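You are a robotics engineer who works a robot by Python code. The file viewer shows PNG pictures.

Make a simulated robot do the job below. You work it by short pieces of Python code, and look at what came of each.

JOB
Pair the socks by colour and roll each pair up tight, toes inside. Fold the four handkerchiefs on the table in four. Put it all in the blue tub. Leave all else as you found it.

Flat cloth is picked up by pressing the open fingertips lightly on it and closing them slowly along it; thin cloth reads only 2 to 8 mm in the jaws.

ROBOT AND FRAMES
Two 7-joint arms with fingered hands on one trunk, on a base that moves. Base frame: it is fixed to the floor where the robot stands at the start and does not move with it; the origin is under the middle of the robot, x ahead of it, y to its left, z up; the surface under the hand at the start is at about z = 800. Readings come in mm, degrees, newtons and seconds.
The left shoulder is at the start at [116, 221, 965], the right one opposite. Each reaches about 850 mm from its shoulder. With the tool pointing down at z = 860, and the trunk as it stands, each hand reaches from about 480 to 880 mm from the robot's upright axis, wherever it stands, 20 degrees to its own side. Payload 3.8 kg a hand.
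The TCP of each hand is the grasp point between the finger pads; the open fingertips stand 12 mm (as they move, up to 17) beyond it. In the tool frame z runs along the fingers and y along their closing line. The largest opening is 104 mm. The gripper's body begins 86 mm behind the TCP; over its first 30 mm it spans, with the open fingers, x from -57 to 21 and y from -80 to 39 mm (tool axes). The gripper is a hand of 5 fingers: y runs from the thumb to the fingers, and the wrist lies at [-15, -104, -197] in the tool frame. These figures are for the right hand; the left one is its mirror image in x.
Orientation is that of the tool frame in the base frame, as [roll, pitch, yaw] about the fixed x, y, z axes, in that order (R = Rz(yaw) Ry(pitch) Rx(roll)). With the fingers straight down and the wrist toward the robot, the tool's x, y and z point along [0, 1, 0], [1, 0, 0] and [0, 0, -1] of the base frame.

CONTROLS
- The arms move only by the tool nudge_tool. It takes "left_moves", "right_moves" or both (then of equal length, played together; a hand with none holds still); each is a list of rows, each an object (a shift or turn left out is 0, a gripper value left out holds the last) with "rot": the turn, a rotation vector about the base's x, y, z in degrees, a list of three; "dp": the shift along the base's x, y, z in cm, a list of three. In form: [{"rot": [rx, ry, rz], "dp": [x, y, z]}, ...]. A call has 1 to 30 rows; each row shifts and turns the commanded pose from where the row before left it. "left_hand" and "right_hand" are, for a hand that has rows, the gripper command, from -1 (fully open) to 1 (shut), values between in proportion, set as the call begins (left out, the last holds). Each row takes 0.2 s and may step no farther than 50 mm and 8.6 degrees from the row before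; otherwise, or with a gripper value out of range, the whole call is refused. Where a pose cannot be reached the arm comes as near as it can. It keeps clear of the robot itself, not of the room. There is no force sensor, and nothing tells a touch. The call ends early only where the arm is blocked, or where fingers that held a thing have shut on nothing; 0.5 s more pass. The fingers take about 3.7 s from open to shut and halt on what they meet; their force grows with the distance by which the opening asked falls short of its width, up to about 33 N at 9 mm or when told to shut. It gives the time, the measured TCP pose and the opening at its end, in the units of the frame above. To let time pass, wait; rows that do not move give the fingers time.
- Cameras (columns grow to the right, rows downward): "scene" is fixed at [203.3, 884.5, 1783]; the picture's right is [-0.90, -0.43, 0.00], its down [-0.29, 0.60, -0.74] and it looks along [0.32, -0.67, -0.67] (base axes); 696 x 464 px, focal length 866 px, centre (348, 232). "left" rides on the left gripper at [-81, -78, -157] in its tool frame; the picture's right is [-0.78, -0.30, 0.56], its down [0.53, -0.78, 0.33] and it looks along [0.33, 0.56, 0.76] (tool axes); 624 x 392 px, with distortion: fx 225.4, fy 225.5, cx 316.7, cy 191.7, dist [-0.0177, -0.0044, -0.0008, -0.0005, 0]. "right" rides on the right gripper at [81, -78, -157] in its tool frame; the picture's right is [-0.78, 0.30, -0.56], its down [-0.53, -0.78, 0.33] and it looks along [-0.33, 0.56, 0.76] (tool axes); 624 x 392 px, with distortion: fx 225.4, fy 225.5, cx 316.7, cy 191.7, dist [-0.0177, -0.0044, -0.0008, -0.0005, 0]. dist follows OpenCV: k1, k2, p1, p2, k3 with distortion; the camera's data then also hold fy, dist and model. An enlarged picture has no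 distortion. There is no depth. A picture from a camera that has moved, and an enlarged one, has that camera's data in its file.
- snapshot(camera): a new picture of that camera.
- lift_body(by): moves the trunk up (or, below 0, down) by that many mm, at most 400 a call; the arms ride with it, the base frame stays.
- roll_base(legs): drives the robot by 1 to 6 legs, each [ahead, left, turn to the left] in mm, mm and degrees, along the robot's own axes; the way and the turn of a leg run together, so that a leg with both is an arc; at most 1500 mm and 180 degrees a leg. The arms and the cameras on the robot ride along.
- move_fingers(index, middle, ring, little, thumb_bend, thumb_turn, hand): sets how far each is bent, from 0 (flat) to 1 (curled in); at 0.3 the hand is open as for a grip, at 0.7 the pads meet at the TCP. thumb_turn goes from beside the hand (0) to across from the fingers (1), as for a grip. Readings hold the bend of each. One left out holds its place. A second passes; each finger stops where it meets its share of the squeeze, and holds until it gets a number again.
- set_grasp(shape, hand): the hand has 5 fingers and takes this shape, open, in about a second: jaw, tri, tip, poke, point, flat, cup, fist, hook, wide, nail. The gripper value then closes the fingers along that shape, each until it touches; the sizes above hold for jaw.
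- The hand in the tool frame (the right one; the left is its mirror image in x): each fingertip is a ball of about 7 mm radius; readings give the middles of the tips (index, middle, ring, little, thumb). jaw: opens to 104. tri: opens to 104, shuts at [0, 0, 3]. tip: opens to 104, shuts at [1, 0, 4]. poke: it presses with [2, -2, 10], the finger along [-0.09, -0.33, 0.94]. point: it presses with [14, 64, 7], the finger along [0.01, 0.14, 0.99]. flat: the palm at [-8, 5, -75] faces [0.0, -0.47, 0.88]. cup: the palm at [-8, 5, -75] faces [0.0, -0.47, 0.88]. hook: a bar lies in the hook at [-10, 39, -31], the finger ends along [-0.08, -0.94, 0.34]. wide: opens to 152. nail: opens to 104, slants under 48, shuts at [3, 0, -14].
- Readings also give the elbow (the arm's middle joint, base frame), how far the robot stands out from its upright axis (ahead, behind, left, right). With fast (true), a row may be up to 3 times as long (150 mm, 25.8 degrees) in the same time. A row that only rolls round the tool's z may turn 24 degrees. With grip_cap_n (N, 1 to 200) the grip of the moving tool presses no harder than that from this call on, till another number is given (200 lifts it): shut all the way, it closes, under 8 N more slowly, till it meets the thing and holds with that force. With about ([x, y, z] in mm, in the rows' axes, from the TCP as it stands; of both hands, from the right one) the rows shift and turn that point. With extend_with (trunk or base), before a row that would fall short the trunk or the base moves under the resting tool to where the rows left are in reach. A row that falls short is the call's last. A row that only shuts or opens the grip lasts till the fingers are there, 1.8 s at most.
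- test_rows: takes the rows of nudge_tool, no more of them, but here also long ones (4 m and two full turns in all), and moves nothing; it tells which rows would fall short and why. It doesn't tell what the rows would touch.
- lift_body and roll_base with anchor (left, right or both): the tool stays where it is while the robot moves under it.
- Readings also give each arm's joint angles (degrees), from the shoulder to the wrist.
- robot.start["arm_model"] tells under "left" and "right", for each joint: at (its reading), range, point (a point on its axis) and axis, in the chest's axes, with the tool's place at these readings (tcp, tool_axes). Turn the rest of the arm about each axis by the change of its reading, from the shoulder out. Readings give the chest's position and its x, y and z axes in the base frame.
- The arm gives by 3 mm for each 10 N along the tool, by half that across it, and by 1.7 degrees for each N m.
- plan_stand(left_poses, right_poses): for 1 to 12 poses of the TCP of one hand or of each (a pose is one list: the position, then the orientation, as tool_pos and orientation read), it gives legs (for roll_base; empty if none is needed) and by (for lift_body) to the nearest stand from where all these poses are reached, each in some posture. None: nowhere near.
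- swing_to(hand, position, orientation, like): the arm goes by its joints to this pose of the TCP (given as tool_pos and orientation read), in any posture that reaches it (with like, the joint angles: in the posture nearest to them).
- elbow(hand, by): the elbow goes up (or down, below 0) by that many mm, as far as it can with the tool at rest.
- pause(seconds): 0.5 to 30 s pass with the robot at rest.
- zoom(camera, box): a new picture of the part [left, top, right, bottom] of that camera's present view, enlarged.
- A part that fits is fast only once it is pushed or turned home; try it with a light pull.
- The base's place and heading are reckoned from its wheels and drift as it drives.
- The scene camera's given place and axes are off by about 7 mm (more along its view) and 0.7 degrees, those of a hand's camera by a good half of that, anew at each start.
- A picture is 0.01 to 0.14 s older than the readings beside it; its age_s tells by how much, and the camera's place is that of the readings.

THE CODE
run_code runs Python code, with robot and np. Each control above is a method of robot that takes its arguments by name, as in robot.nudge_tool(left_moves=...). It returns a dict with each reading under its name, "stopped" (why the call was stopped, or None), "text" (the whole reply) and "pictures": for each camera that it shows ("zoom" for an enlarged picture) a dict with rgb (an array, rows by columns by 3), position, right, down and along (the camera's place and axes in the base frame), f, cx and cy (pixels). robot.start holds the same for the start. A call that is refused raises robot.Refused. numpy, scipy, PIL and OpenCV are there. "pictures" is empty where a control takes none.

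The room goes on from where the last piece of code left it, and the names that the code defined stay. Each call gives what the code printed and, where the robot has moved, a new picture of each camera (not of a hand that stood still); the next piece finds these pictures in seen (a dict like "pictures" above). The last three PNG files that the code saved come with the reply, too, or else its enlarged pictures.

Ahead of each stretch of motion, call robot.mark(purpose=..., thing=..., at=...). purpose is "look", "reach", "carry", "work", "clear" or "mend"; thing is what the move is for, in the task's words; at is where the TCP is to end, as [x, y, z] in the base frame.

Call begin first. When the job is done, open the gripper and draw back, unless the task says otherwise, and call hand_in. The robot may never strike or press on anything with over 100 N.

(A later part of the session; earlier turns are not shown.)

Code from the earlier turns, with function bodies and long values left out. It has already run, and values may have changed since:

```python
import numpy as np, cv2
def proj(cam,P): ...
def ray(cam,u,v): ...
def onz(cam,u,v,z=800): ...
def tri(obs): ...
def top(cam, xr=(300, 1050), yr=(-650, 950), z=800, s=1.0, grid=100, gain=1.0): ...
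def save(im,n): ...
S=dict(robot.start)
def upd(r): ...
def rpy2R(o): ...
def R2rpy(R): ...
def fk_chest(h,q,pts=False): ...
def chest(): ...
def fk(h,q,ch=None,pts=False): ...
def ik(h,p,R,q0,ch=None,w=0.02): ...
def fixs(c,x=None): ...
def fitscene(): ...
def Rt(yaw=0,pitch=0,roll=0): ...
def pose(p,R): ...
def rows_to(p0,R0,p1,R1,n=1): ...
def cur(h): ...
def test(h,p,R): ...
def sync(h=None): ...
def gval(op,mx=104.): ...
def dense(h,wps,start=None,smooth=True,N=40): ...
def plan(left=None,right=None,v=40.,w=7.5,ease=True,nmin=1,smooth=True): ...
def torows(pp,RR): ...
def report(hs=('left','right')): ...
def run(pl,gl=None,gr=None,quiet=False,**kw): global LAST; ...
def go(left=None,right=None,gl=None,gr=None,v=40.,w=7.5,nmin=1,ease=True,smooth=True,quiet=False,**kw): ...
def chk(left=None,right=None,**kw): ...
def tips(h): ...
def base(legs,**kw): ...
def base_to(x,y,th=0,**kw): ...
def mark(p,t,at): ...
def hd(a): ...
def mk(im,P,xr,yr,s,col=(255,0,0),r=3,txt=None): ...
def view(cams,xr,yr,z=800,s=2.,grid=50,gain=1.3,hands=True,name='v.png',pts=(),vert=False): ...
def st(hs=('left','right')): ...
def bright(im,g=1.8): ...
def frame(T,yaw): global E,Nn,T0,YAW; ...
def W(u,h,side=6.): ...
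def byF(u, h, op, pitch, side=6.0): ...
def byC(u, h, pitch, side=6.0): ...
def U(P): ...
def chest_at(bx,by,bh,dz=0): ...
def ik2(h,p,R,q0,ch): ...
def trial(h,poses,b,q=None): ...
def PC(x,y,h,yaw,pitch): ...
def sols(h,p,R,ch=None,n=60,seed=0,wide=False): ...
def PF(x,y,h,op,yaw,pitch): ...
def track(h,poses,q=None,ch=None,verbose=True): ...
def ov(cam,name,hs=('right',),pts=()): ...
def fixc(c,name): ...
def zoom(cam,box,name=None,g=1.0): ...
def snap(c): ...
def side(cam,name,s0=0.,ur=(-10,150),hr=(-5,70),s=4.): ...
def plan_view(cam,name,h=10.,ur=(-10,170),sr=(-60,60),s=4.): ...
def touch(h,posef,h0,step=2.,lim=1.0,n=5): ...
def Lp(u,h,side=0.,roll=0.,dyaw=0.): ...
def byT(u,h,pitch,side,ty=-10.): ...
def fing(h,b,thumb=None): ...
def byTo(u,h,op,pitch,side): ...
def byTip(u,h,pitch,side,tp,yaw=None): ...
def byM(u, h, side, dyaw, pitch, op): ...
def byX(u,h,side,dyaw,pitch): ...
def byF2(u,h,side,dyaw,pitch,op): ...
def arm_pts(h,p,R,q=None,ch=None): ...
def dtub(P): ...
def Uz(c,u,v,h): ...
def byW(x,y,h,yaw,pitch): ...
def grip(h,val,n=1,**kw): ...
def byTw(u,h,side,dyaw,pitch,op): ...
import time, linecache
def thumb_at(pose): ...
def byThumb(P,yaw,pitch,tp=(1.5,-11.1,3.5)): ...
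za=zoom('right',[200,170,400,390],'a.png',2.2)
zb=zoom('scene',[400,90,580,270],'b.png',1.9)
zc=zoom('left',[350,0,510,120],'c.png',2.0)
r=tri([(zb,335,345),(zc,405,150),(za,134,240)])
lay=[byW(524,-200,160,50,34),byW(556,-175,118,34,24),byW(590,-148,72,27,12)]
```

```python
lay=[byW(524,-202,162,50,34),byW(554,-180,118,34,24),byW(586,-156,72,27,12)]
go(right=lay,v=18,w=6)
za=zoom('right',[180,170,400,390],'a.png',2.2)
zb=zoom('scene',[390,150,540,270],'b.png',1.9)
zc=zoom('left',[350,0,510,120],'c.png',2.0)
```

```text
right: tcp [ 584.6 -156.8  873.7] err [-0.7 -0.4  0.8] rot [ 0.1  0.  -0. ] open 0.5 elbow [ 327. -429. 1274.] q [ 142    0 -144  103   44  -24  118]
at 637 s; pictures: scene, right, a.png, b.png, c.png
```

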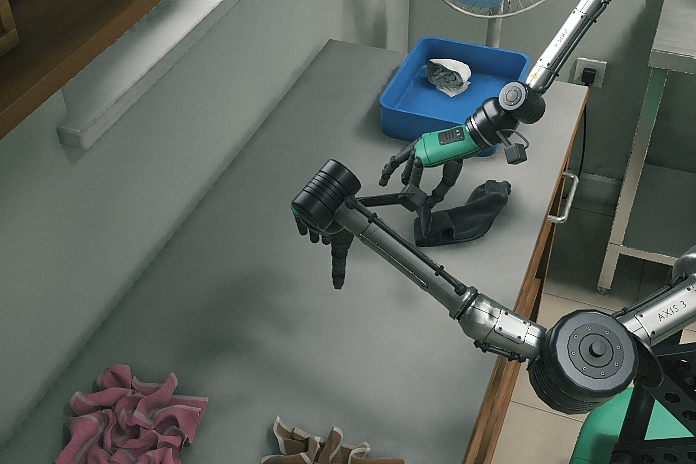

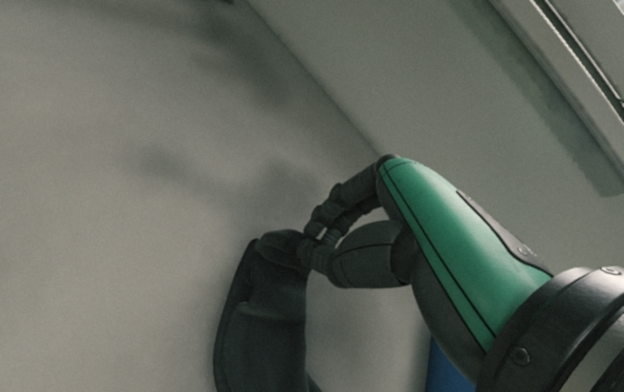

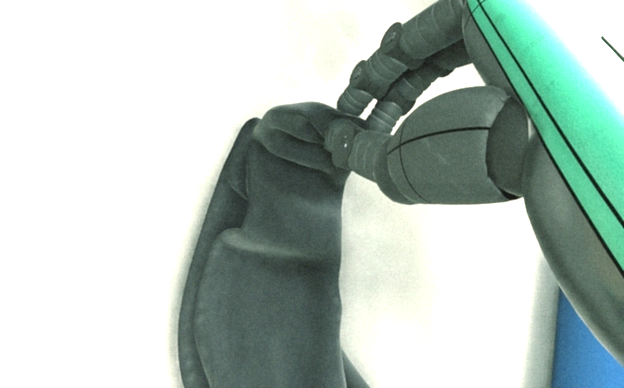

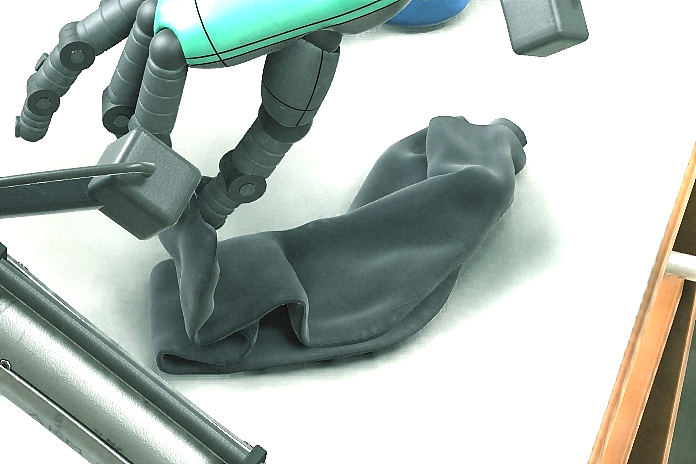

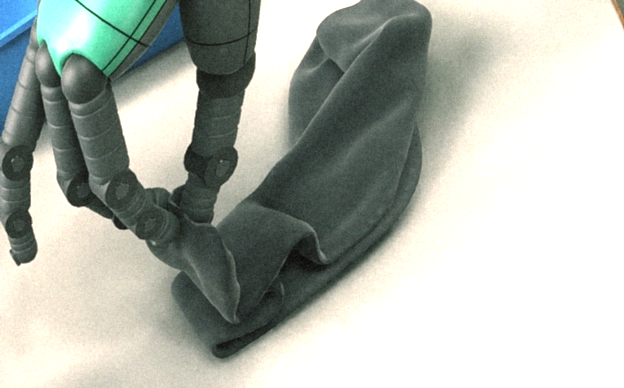

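```python
print(U(cur('right')[0]))
sd=-4
P=[byC(36,66,4,sd),byC(12,52,-2,sd)]
mark('work','black sock: draw taut and fold the toe over',byC(112,28,34,sd)[0])
go(right=P,v=14,w=6)
za=zoom('right',[180,170,400,390],'a.png',2.2)
zb=zoom('scene',[380,150,530,270],'b.png',1.9)
zc=zoom('left',[330,0,490,130],'c.png',2.0)
```

```text
[77.7 -4.  76.7]
right: tcp [ 642.6 -126.6  853.5] err [-0.6  0.3  0.5] rot [ 0.2 -0.1 -0.1] open 0.5 elbow [ 368. -414. 1191.] q [ 124   -2 -132   71  102  -33   47]
at 639 s; pictures: scene, right, a.png, b.png, c.png
```

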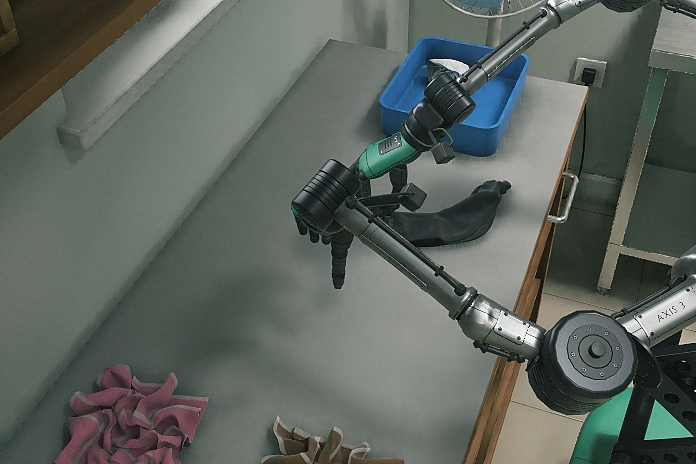

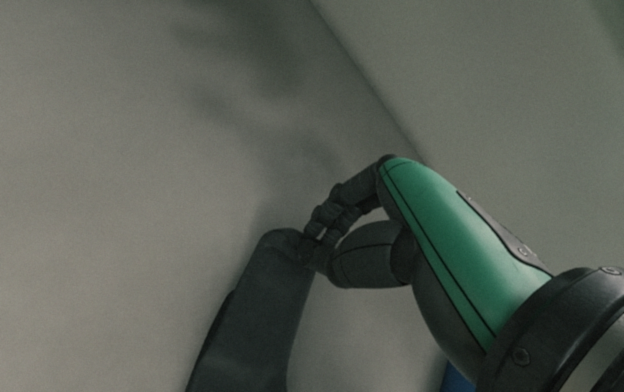

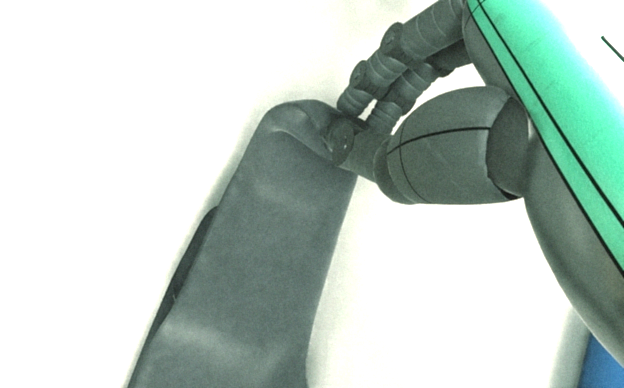

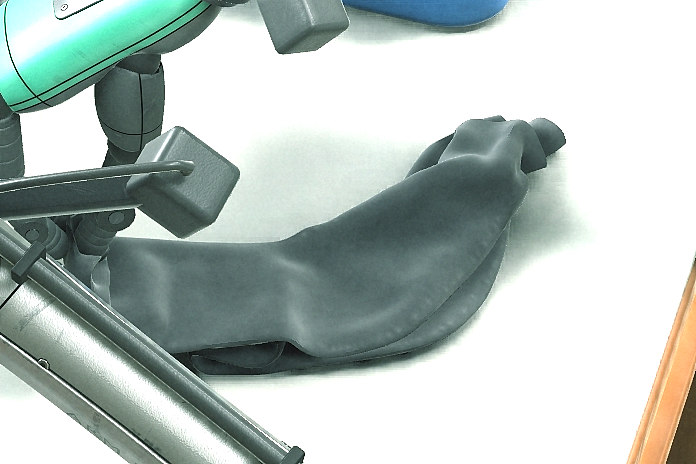

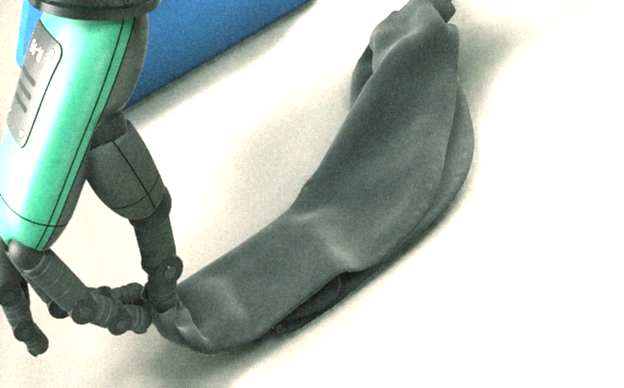

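```python
P=[byC(34,66,8,sd),byC(66,66,20,sd),byC(92,50,30,sd),byC(106,34,34,sd)]
go(right=P,v=16,w=6)
print([U(t) for t in tips('right')])
za=zoom('right',[200,170,400,340],'a.png',2.2)
zb=zoom('scene',[390,170,520,265],'b.png',1.9)
zc=zoom('left',[360,20,480,120],'c.png',2.0)
```

```text
right: tcp [ 556.7 -170.7  835.5] err [-0.7  0.   1.2] rot [0.2 0.3 0. ] open 0.5 elbow [ 367. -547. 1123.] q [ 110   24 -127  116   -4  -59  118]
[array([102. ,   2.7,  40.1]), array([106.3, -14.6,  39.7]), array([ 54.6, -31.8,  78.1]), array([ 71.1, -47.9,  89.8]), array([115.1,   1.7,  30.8])]
at 642 s; pictures: scene, right, a.png, b.png, c.png
```

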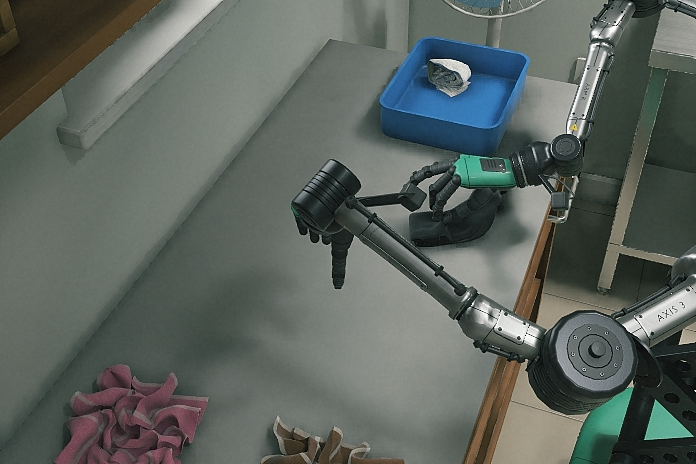

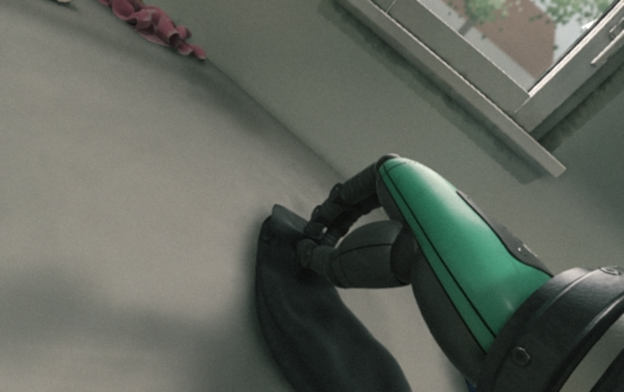

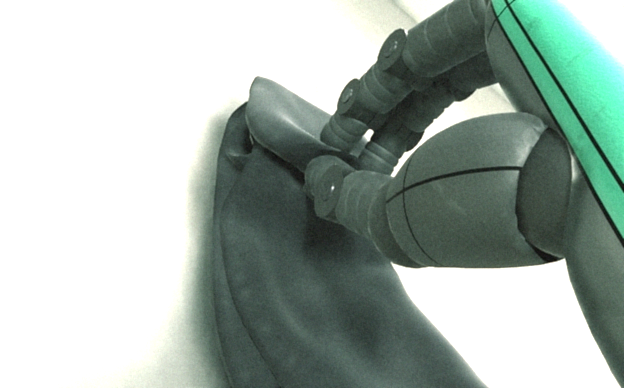

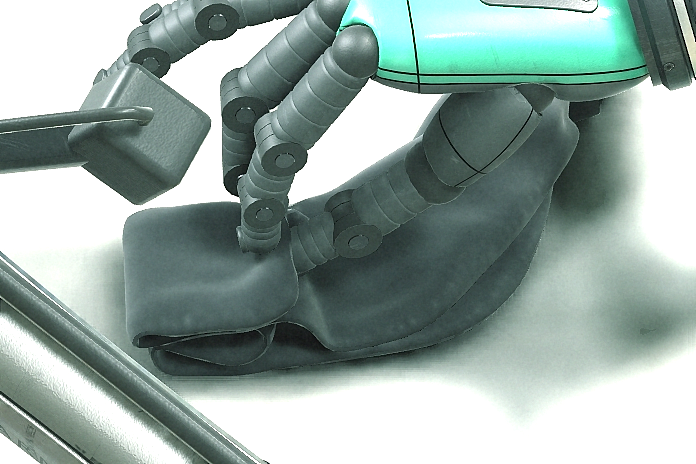

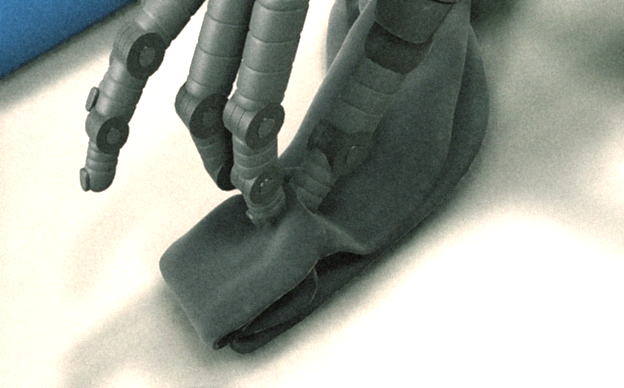

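```python
ks=sorted([k for k in linecache.cache if k.startswith('code')],key=lambda s:int(''.join(c for c in s if c.isdigit()) or 0))
print(len(ks),ks[:3],ks[-3:])
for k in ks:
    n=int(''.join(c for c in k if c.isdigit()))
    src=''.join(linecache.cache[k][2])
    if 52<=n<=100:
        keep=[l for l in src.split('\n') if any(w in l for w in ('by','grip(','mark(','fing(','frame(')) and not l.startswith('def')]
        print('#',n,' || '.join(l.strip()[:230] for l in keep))
```

```text
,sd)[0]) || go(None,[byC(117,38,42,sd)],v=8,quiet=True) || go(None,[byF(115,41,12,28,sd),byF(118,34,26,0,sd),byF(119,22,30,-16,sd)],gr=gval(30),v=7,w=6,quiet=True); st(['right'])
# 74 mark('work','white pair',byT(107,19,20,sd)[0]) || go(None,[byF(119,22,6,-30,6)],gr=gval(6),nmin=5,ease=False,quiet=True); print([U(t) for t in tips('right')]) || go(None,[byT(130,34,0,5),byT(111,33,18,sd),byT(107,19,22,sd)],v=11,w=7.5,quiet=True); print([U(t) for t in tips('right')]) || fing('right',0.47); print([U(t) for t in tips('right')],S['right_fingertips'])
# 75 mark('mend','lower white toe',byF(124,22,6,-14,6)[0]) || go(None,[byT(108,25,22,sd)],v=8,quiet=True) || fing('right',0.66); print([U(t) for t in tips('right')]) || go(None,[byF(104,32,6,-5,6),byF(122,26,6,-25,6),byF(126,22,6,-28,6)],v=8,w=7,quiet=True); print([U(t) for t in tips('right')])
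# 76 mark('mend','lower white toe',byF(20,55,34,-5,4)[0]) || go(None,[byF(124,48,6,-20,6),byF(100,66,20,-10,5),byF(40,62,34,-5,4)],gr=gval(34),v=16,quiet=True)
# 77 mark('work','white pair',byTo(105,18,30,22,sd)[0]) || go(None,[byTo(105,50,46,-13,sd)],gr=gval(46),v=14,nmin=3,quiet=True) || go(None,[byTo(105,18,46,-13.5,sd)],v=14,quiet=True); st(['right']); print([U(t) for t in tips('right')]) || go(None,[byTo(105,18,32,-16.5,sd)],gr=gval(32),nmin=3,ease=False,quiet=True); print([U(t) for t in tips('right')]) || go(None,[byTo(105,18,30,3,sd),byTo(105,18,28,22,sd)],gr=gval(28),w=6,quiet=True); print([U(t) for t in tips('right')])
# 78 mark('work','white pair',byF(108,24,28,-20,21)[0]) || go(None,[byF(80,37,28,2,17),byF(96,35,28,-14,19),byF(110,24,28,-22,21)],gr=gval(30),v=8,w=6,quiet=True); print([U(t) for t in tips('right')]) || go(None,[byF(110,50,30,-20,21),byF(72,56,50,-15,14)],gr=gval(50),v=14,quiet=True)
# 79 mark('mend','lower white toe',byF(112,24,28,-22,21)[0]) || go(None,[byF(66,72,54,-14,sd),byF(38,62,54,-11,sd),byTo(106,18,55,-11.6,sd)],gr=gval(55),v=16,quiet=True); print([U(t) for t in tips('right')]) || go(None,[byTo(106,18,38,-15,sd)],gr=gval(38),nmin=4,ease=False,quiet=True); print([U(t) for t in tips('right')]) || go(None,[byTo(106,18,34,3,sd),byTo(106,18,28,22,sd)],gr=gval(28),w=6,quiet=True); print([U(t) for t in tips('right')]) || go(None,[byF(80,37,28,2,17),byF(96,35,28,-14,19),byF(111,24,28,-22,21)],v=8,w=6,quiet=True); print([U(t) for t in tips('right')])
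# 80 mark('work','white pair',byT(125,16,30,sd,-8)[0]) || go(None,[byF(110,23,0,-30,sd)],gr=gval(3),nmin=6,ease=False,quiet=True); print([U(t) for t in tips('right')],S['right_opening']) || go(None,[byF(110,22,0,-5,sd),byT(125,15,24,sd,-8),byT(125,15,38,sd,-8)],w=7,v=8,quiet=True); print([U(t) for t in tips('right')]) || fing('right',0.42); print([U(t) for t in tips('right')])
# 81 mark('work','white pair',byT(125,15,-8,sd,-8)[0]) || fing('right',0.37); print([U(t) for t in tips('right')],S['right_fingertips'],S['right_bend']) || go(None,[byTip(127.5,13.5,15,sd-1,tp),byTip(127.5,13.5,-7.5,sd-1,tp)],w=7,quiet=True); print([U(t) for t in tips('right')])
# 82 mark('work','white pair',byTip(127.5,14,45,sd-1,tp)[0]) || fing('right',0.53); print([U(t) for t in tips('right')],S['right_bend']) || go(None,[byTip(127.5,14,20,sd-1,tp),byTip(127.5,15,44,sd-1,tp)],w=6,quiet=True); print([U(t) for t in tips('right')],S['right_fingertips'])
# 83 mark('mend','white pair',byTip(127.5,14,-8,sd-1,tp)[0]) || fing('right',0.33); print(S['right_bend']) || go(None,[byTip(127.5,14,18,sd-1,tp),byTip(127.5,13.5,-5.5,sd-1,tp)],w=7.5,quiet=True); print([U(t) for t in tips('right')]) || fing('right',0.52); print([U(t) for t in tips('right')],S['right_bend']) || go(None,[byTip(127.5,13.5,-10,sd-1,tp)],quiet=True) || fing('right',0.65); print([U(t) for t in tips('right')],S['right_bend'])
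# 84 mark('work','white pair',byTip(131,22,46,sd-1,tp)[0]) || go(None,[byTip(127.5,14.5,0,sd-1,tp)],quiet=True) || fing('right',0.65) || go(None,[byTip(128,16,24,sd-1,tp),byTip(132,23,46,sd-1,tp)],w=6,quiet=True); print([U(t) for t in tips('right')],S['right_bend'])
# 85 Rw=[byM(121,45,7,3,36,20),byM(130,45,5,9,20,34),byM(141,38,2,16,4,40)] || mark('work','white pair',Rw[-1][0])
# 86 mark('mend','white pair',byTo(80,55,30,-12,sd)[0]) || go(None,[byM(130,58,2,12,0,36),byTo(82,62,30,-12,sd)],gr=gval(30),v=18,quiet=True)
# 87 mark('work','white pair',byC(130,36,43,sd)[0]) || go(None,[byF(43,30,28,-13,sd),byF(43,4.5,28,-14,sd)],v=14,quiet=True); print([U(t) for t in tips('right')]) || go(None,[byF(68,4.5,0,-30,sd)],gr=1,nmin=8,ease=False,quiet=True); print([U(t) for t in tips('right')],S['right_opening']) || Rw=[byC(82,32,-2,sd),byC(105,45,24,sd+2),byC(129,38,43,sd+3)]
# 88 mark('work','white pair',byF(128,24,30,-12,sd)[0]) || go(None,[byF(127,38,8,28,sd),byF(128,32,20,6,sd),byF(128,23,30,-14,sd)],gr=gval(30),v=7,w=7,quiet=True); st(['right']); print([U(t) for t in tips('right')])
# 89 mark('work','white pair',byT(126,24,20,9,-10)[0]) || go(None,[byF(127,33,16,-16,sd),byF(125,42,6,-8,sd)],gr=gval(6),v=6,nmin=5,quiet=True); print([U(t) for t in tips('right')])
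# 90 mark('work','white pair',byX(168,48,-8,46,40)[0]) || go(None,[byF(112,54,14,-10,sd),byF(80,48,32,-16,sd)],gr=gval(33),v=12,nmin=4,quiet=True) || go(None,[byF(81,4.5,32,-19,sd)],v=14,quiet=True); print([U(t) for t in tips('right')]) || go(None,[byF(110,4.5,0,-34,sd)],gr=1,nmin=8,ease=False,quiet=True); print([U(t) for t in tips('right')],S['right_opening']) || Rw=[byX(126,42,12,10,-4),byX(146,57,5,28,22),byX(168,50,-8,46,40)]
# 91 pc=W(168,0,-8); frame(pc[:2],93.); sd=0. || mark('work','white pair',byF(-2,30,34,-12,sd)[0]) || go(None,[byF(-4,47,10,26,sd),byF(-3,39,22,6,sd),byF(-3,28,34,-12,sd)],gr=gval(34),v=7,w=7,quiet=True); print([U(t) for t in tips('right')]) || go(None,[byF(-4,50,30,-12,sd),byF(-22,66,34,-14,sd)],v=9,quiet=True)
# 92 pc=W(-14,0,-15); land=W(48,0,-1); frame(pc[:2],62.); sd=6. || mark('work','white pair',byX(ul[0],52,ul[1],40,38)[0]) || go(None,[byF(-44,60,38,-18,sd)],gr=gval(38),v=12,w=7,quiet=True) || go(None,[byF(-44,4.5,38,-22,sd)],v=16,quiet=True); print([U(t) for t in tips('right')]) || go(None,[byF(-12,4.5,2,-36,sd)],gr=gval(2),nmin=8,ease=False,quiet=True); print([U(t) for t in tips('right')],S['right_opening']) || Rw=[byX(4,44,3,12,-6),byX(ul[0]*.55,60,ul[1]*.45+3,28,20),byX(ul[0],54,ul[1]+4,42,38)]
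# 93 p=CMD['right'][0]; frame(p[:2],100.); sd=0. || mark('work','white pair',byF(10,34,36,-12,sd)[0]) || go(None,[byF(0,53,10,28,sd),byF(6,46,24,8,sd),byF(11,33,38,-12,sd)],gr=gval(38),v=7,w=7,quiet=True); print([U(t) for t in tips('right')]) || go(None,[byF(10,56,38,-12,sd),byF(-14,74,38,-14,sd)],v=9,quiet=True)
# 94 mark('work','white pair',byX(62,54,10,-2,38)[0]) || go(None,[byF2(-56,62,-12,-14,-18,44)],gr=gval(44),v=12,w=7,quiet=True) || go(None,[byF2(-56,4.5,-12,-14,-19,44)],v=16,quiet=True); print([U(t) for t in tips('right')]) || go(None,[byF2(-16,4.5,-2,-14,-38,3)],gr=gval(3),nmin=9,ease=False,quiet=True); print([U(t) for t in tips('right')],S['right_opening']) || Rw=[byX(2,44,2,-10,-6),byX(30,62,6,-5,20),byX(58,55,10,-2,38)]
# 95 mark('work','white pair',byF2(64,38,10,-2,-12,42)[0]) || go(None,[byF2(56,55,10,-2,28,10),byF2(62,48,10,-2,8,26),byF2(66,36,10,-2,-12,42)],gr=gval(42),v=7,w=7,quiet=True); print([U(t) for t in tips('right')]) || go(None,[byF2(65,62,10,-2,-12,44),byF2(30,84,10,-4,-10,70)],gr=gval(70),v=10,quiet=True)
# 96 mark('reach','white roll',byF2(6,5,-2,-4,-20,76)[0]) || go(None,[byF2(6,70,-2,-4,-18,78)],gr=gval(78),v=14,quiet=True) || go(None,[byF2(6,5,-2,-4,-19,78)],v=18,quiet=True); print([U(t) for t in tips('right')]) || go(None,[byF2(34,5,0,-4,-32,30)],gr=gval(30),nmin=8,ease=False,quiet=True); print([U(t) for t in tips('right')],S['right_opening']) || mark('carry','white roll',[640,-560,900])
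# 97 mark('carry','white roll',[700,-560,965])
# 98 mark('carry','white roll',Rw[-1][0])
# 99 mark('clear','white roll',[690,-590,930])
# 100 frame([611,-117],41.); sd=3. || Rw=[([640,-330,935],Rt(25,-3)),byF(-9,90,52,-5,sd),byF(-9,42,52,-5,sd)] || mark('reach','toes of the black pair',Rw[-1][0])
at 642 s; pictures: none, as the robot has not moved
```

```python
mark('work','black pair: second turn',byF(42,45,34,-10,2)[0])
r=upd(robot.move_fingers(index=0.64,middle=0.64,ring=0.6,little=0.6,thumb_bend=0.6,hand='right'))
print([U(t) for t in tips('right')])
sd=2
go(right=[byC(113,40,26,-4),byC(116,54,10,-2),byF(60,58,32,-8,sd)],gr=gval(32),v=12,w=7)
print([U(t) for t in tips('right')])
za=zoom('right',[200,170,400,340],'a.png',2.2)
zb=zoom('scene',[390,170,520,265],'b.png',1.9)
zc=zoom('left',[360,20,480,120],'c.png',2.0)
```

```text
[array([94.4,  2.5, 42. ]), array([ 94.2, -14.8,  43. ]), array([ 91. , -30.8,  49.7]), array([ 92.5, -48.4,  62.5]), array([124.8,   0.2,  24.2])]
right: tcp [ 576.9 -153.2  862.7] err [-0.9  0.3  0.5] rot [ 0.2  0.  -0.2] open 32.2 elbow [ 371. -476. 1183.] q [ 121   10 -118   87   87  -48   54]
[array([60.2,  8.9, 58.6]), array([60.8, -8.3, 58.4]), array([ 59.2, -24. ,  62.2]), array([ 56.1, -40.4,  74.5]), array([106.8,   3.2,  67.2])]
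at 646 s; pictures: scene, right, a.png, b.png, c.png
```

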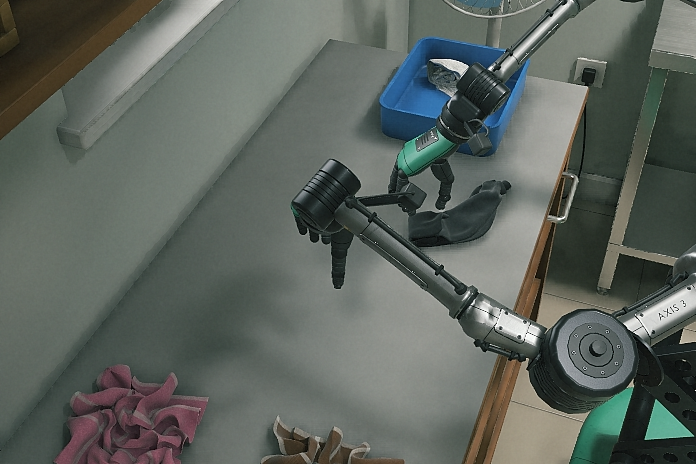

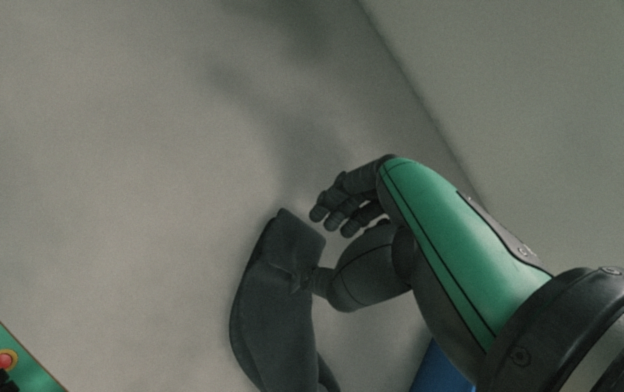

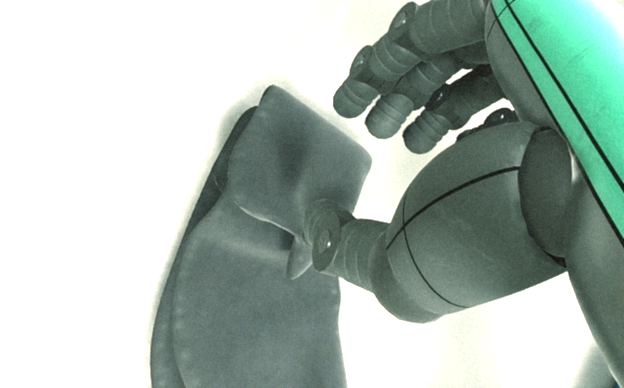

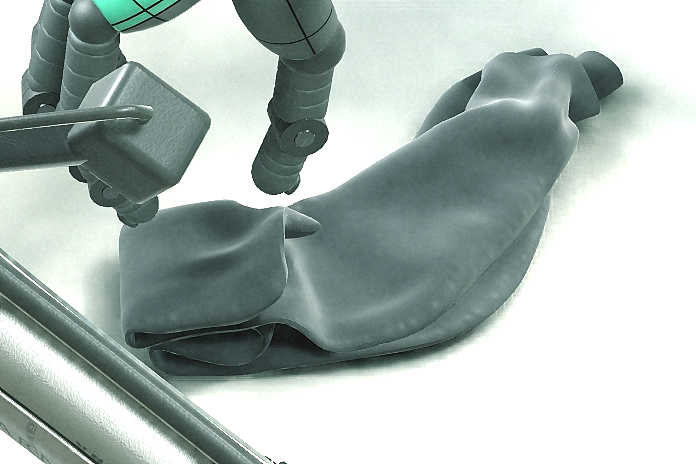

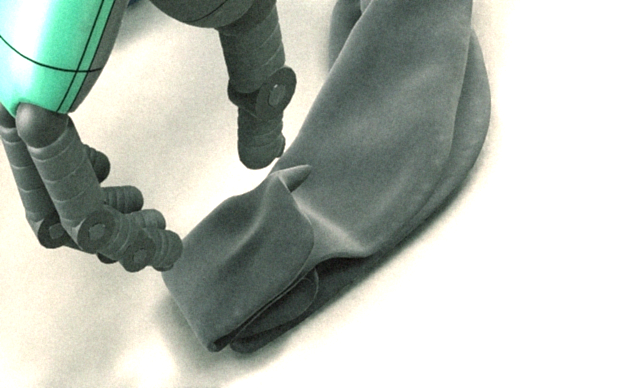

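```python
for nm,L in [('B fold +s',[(za,270,87),(zb,127,338)]),('B fold -s',[(za,371,160),(zb,124,226)]),('A fold +s',[(za,251,108),(zb,155,360)]),('flap end +s',[(za,240,208),(zb,285,295)]),('tip',[(za,291,278),(zb,319,226)])]:
    r=tri(L); print(nm,U(r[0]),np.round(r[1],1))
i1=plan_view(za,None,h=15,ur=(20,200),sr=(-80,60)); i2=plan_view(zb,None,h=15,ur=(20,200),sr=(-80,60))
save(bright(np.concatenate([i1,i2],1),1.6),'a.png')
```

```text
B fold +s [54.9 26.5  9.9] [1.1 1.1]
B fold -s [ 58.4 -42.8   1. ] [0.1 0.1]
A fold +s [65.2 27.3  0.1] [1.4 1.4]
flap end +s [109.7  16.9  19.8] [1.5 1.5]
tip [125.2 -16.5  21.5] [2. 2.]
at 646 s; pictures: a.png
```

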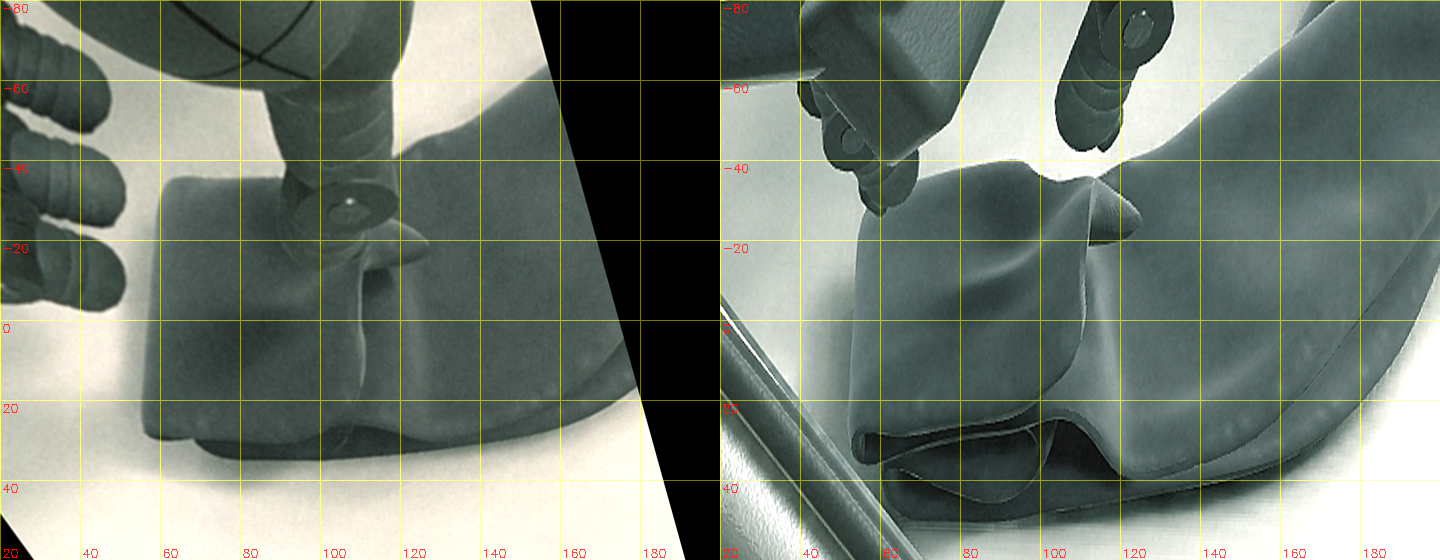

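```python
sd=1
go(None,[byF(43,40,33,-14,sd),byF(43,5,33,-16,sd)],gr=gval(33),v=14,quiet=True); print([U(t) for t in tips('right')]); report(['right'])
go(None,[byF(66,5,14,-28,sd)],gr=gval(14),nmin=5,ease=False,quiet=True); print([U(t) for t in tips('right')],S['right_opening'])
za=zoom('right',[220,170,380,300],'a.png',2.2)
zb=zoom('scene',[390,185,490,260],'b.png',1.9)
zc=zoom('left',[365,40,465,120],'c.png',2.0)
```

```text
[array([42.8,  7. ,  7.2]), array([ 42.4, -10.7,   6.7]), array([ 41.2, -25.9,  10.7]), array([ 36.1, -42.1,  21.8]), array([87.7,  1.3, 22.3])]
right: tcp [ 594.4 -146.4  814.4] err [ 0.3 -0.   2.1] rot [-0.   0.  -0.1] open 34.6 elbow [ 382. -437. 1139.] q [ 112    3 -118   69   96  -52   40]
[array([68.1,  6.4,  7. ]), array([70. , -9.3,  8.7]), array([ 67.9, -25.7,  10.8]), array([ 61.5, -41.7,  21. ]), array([81.7,  2.4, 18.5])] 11.9
at 649 s; pictures: scene, right, a.png, b.png, c.png
```

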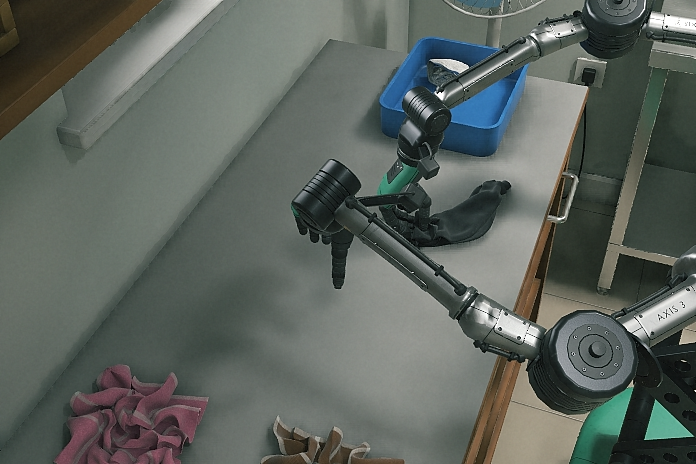

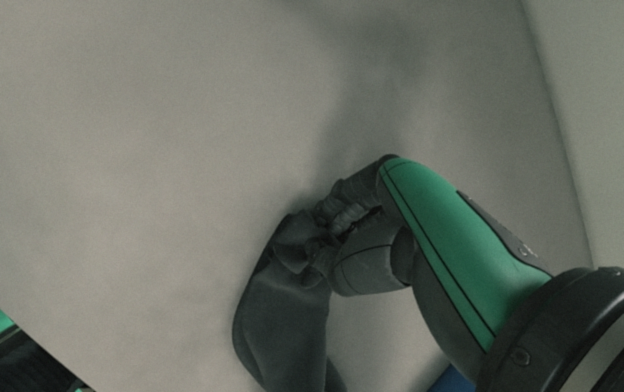

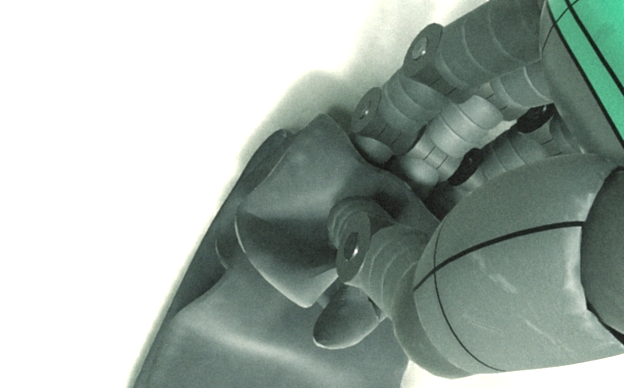

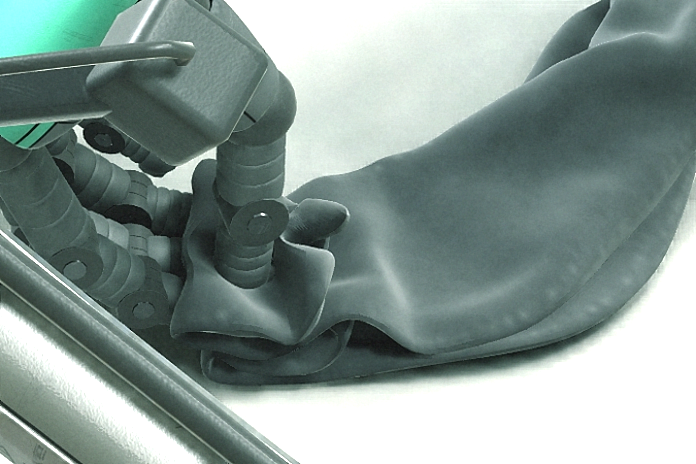

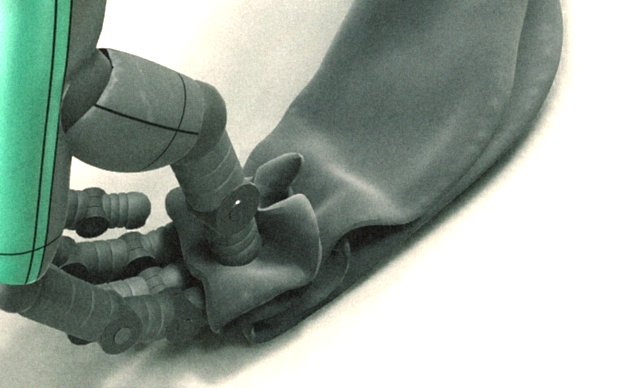

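```python
go(None,[byF(73,5,5,-36,sd)],gr=1,nmin=4,ease=False,quiet=True); print([U(t) for t in tips('right')],S['right_opening'])
go(None,[byC(86,26,-12,sd)],v=8,w=6,quiet=True); print([U(t) for t in tips('right')],S['right_opening'])
za=zoom('right',[220,170,380,300],'a.png',2.2)
zb=zoom('scene',[395,185,495,260],'b.png',1.9)
zc=zoom('left',[365,35,465,115],'c.png',2.0)
```

```text
[array([71.5,  7.7,  7.9]), array([ 74.4, -11.5,  10.3]), array([ 76. , -28.1,  14.7]), array([ 65.9, -43.4,  23.7]), array([79.7,  1.7, 19. ])] 2.9
[array([75.3,  7.3, 24.9]), array([ 80.6, -10.3,  27.4]), array([ 83.4, -26.4,  29.8]), array([ 78.3, -42.3,  41.9]), array([86.9,  3.2, 31.6])] 1.9
at 652 s; pictures: scene, right, a.png, b.png, c.png
```

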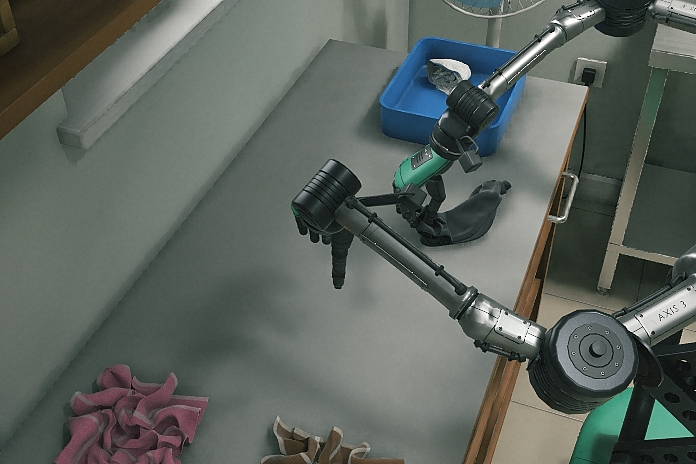

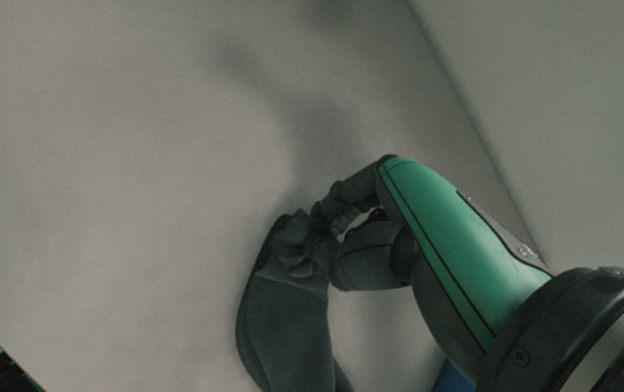

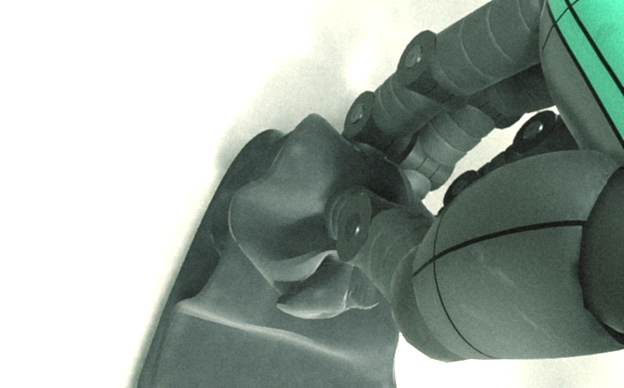

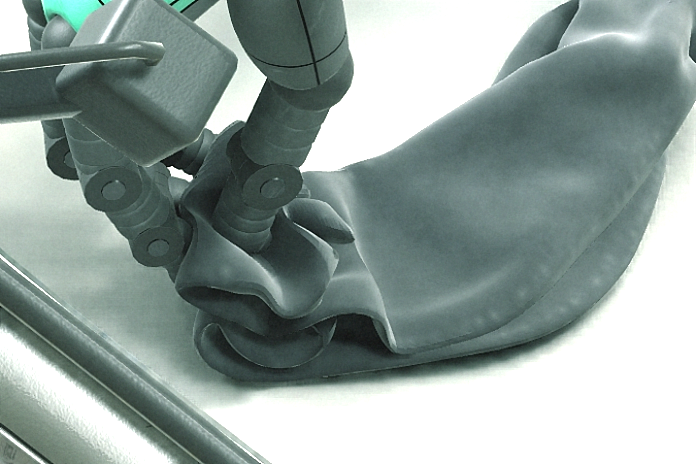

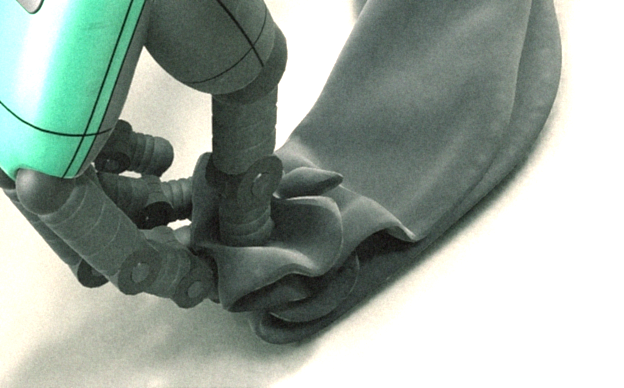

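```python
Rw=[byX(102,42,1,2,10),byX(122,45,0,5,30),byX(137,38,-2,9,42)]
mark('work','black pair: second turn',Rw[-1][0])
go(None,Rw,v=10,w=6,quiet=True); print([U(t) for t in tips('right')],S['right_opening'])
za=zoom('right',[220,170,380,320],'a.png',2.2)
zb=zoom('scene',[410,175,520,260],'b.png',1.9)
zc=zoom('left',[380,20,490,110],'c.png',2.0)
```

```text
[array([129.4,   6.6,  45.9]), array([132.5, -12.9,  43. ]), array([134.3, -29.5,  41.3]), array([138.2, -46.2,  53.2]), array([141.5,  -0.5,  40.8])] 0.7
at 654 s; pictures: scene, right, a.png, b.png, c.png
```

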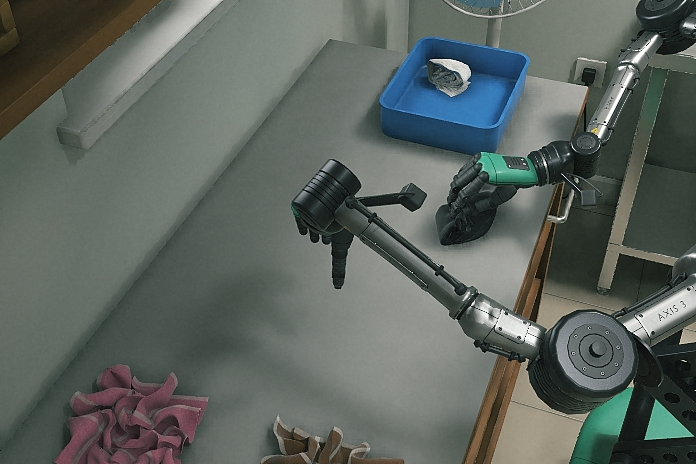

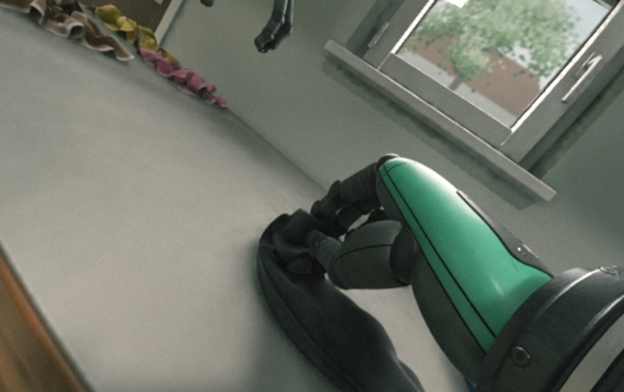

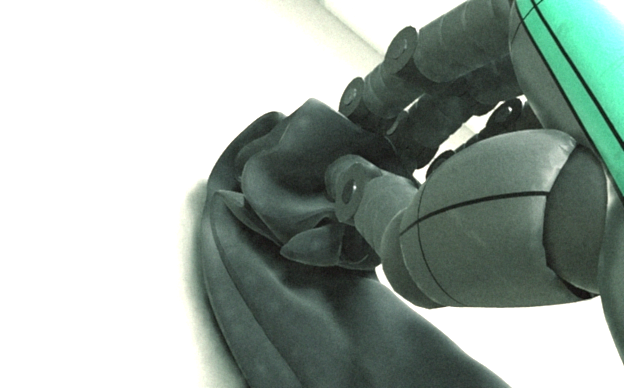

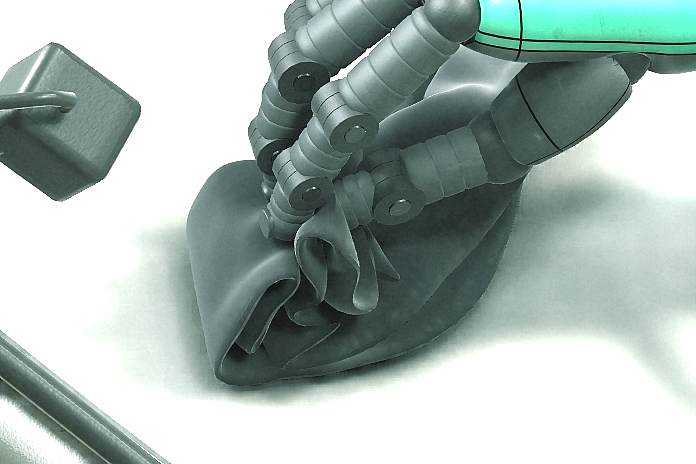

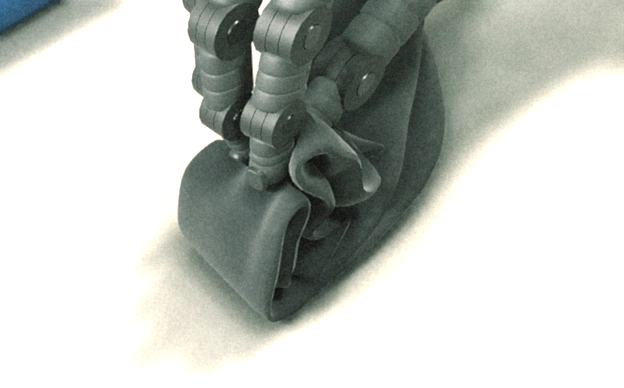

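```python
go(None,[byX(146,34,-5,14,44),byX(152,29,-7,17,44)],v=7,w=6,quiet=True); print([U(t) for t in tips('right')],S['right_opening'])
za=zoom('right',[220,170,380,320],'a.png',2.2)
zb=zoom('scene',[410,175,520,260],'b.png',1.9)
zc=zoom('left',[380,20,490,110],'c.png',2.0)
```

```text
[array([146.2,   2.4,  37.2]), array([146.4, -17.3,  34.1]), array([145.8, -34. ,  32.4]), array([147.6, -51.2,  44. ]), array([156.2,  -7.2,  32. ])] 0.7
at 656 s; pictures: scene, right, a.png, b.png, c.png
```

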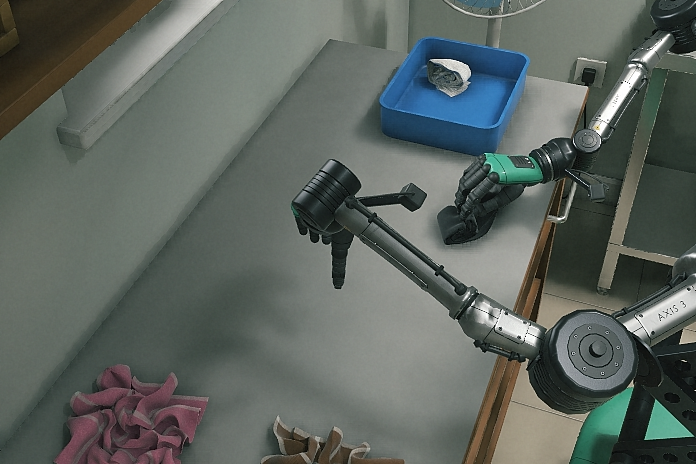

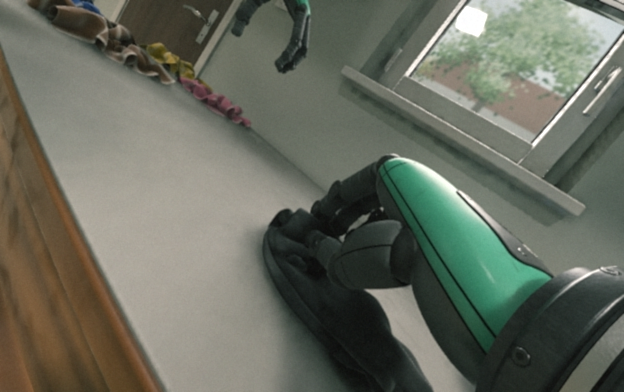

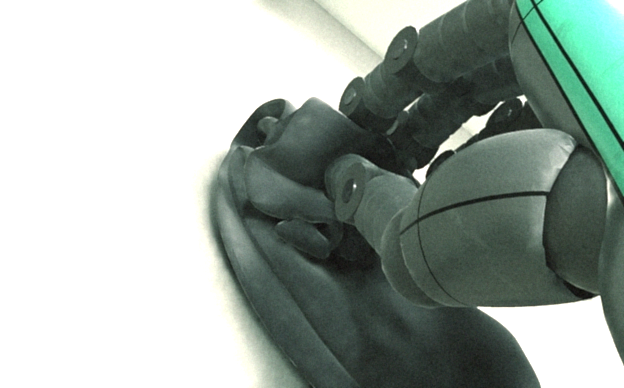

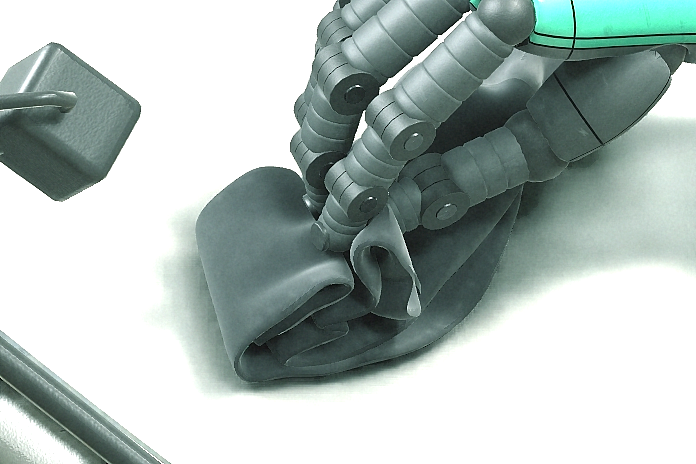

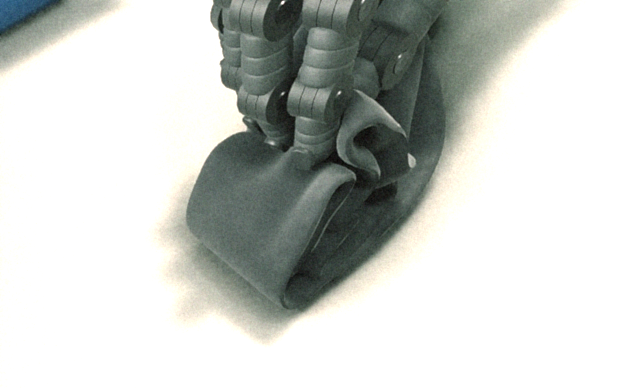

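```python
pc=W(152,0,-7); frame(pc[:2],44.); sd=0.
print([U(t) for t in tips('right')])
go(None,[byF(-6,36,12,38,sd)],gr=gval(12),nmin=3,ease=False,quiet=True); print([U(t) for t in tips('right')],S['right_opening'])
go(None,[byF(-6,36,22,20,sd),byF(-6,35,34,4,sd)],gr=gval(34),v=7,w=6,quiet=True); print([U(t) for t in tips('right')],S['right_opening'])
za=zoom('right',[220,170,380,320],'a.png',2.2)
zb=zoom('scene',[410,175,520,260],'b.png',1.9)
zc=zoom('left',[380,20,490,110],'c.png',2.0)
```

```text
[array([-8.3,  7.3, 37.2]), array([ -2.3, -11.5,  34.1]), array([  2. , -27.6,  32.4]), array([  8.7, -43.5,  44. ]), array([ 4.,  1., 32.])]
[array([-3.9,  6.2, 37.7]), array([ -5.8, -11.8,  37.6]), array([ -2.2, -26.6,  39.9]), array([  2.2, -43.3,  51.5]), array([17.1, -0.3, 20.9])] 11.6
[array([-5.1,  5.3, 36.4]), array([ -5.2, -11.7,  36.8]), array([ -6.5, -28.1,  40.8]), array([ -5.9, -43.7,  51.8]), array([43.2, -2. , 33.4])] 34.8
at 659 s; pictures: scene, right, a.png, b.png, c.png
```

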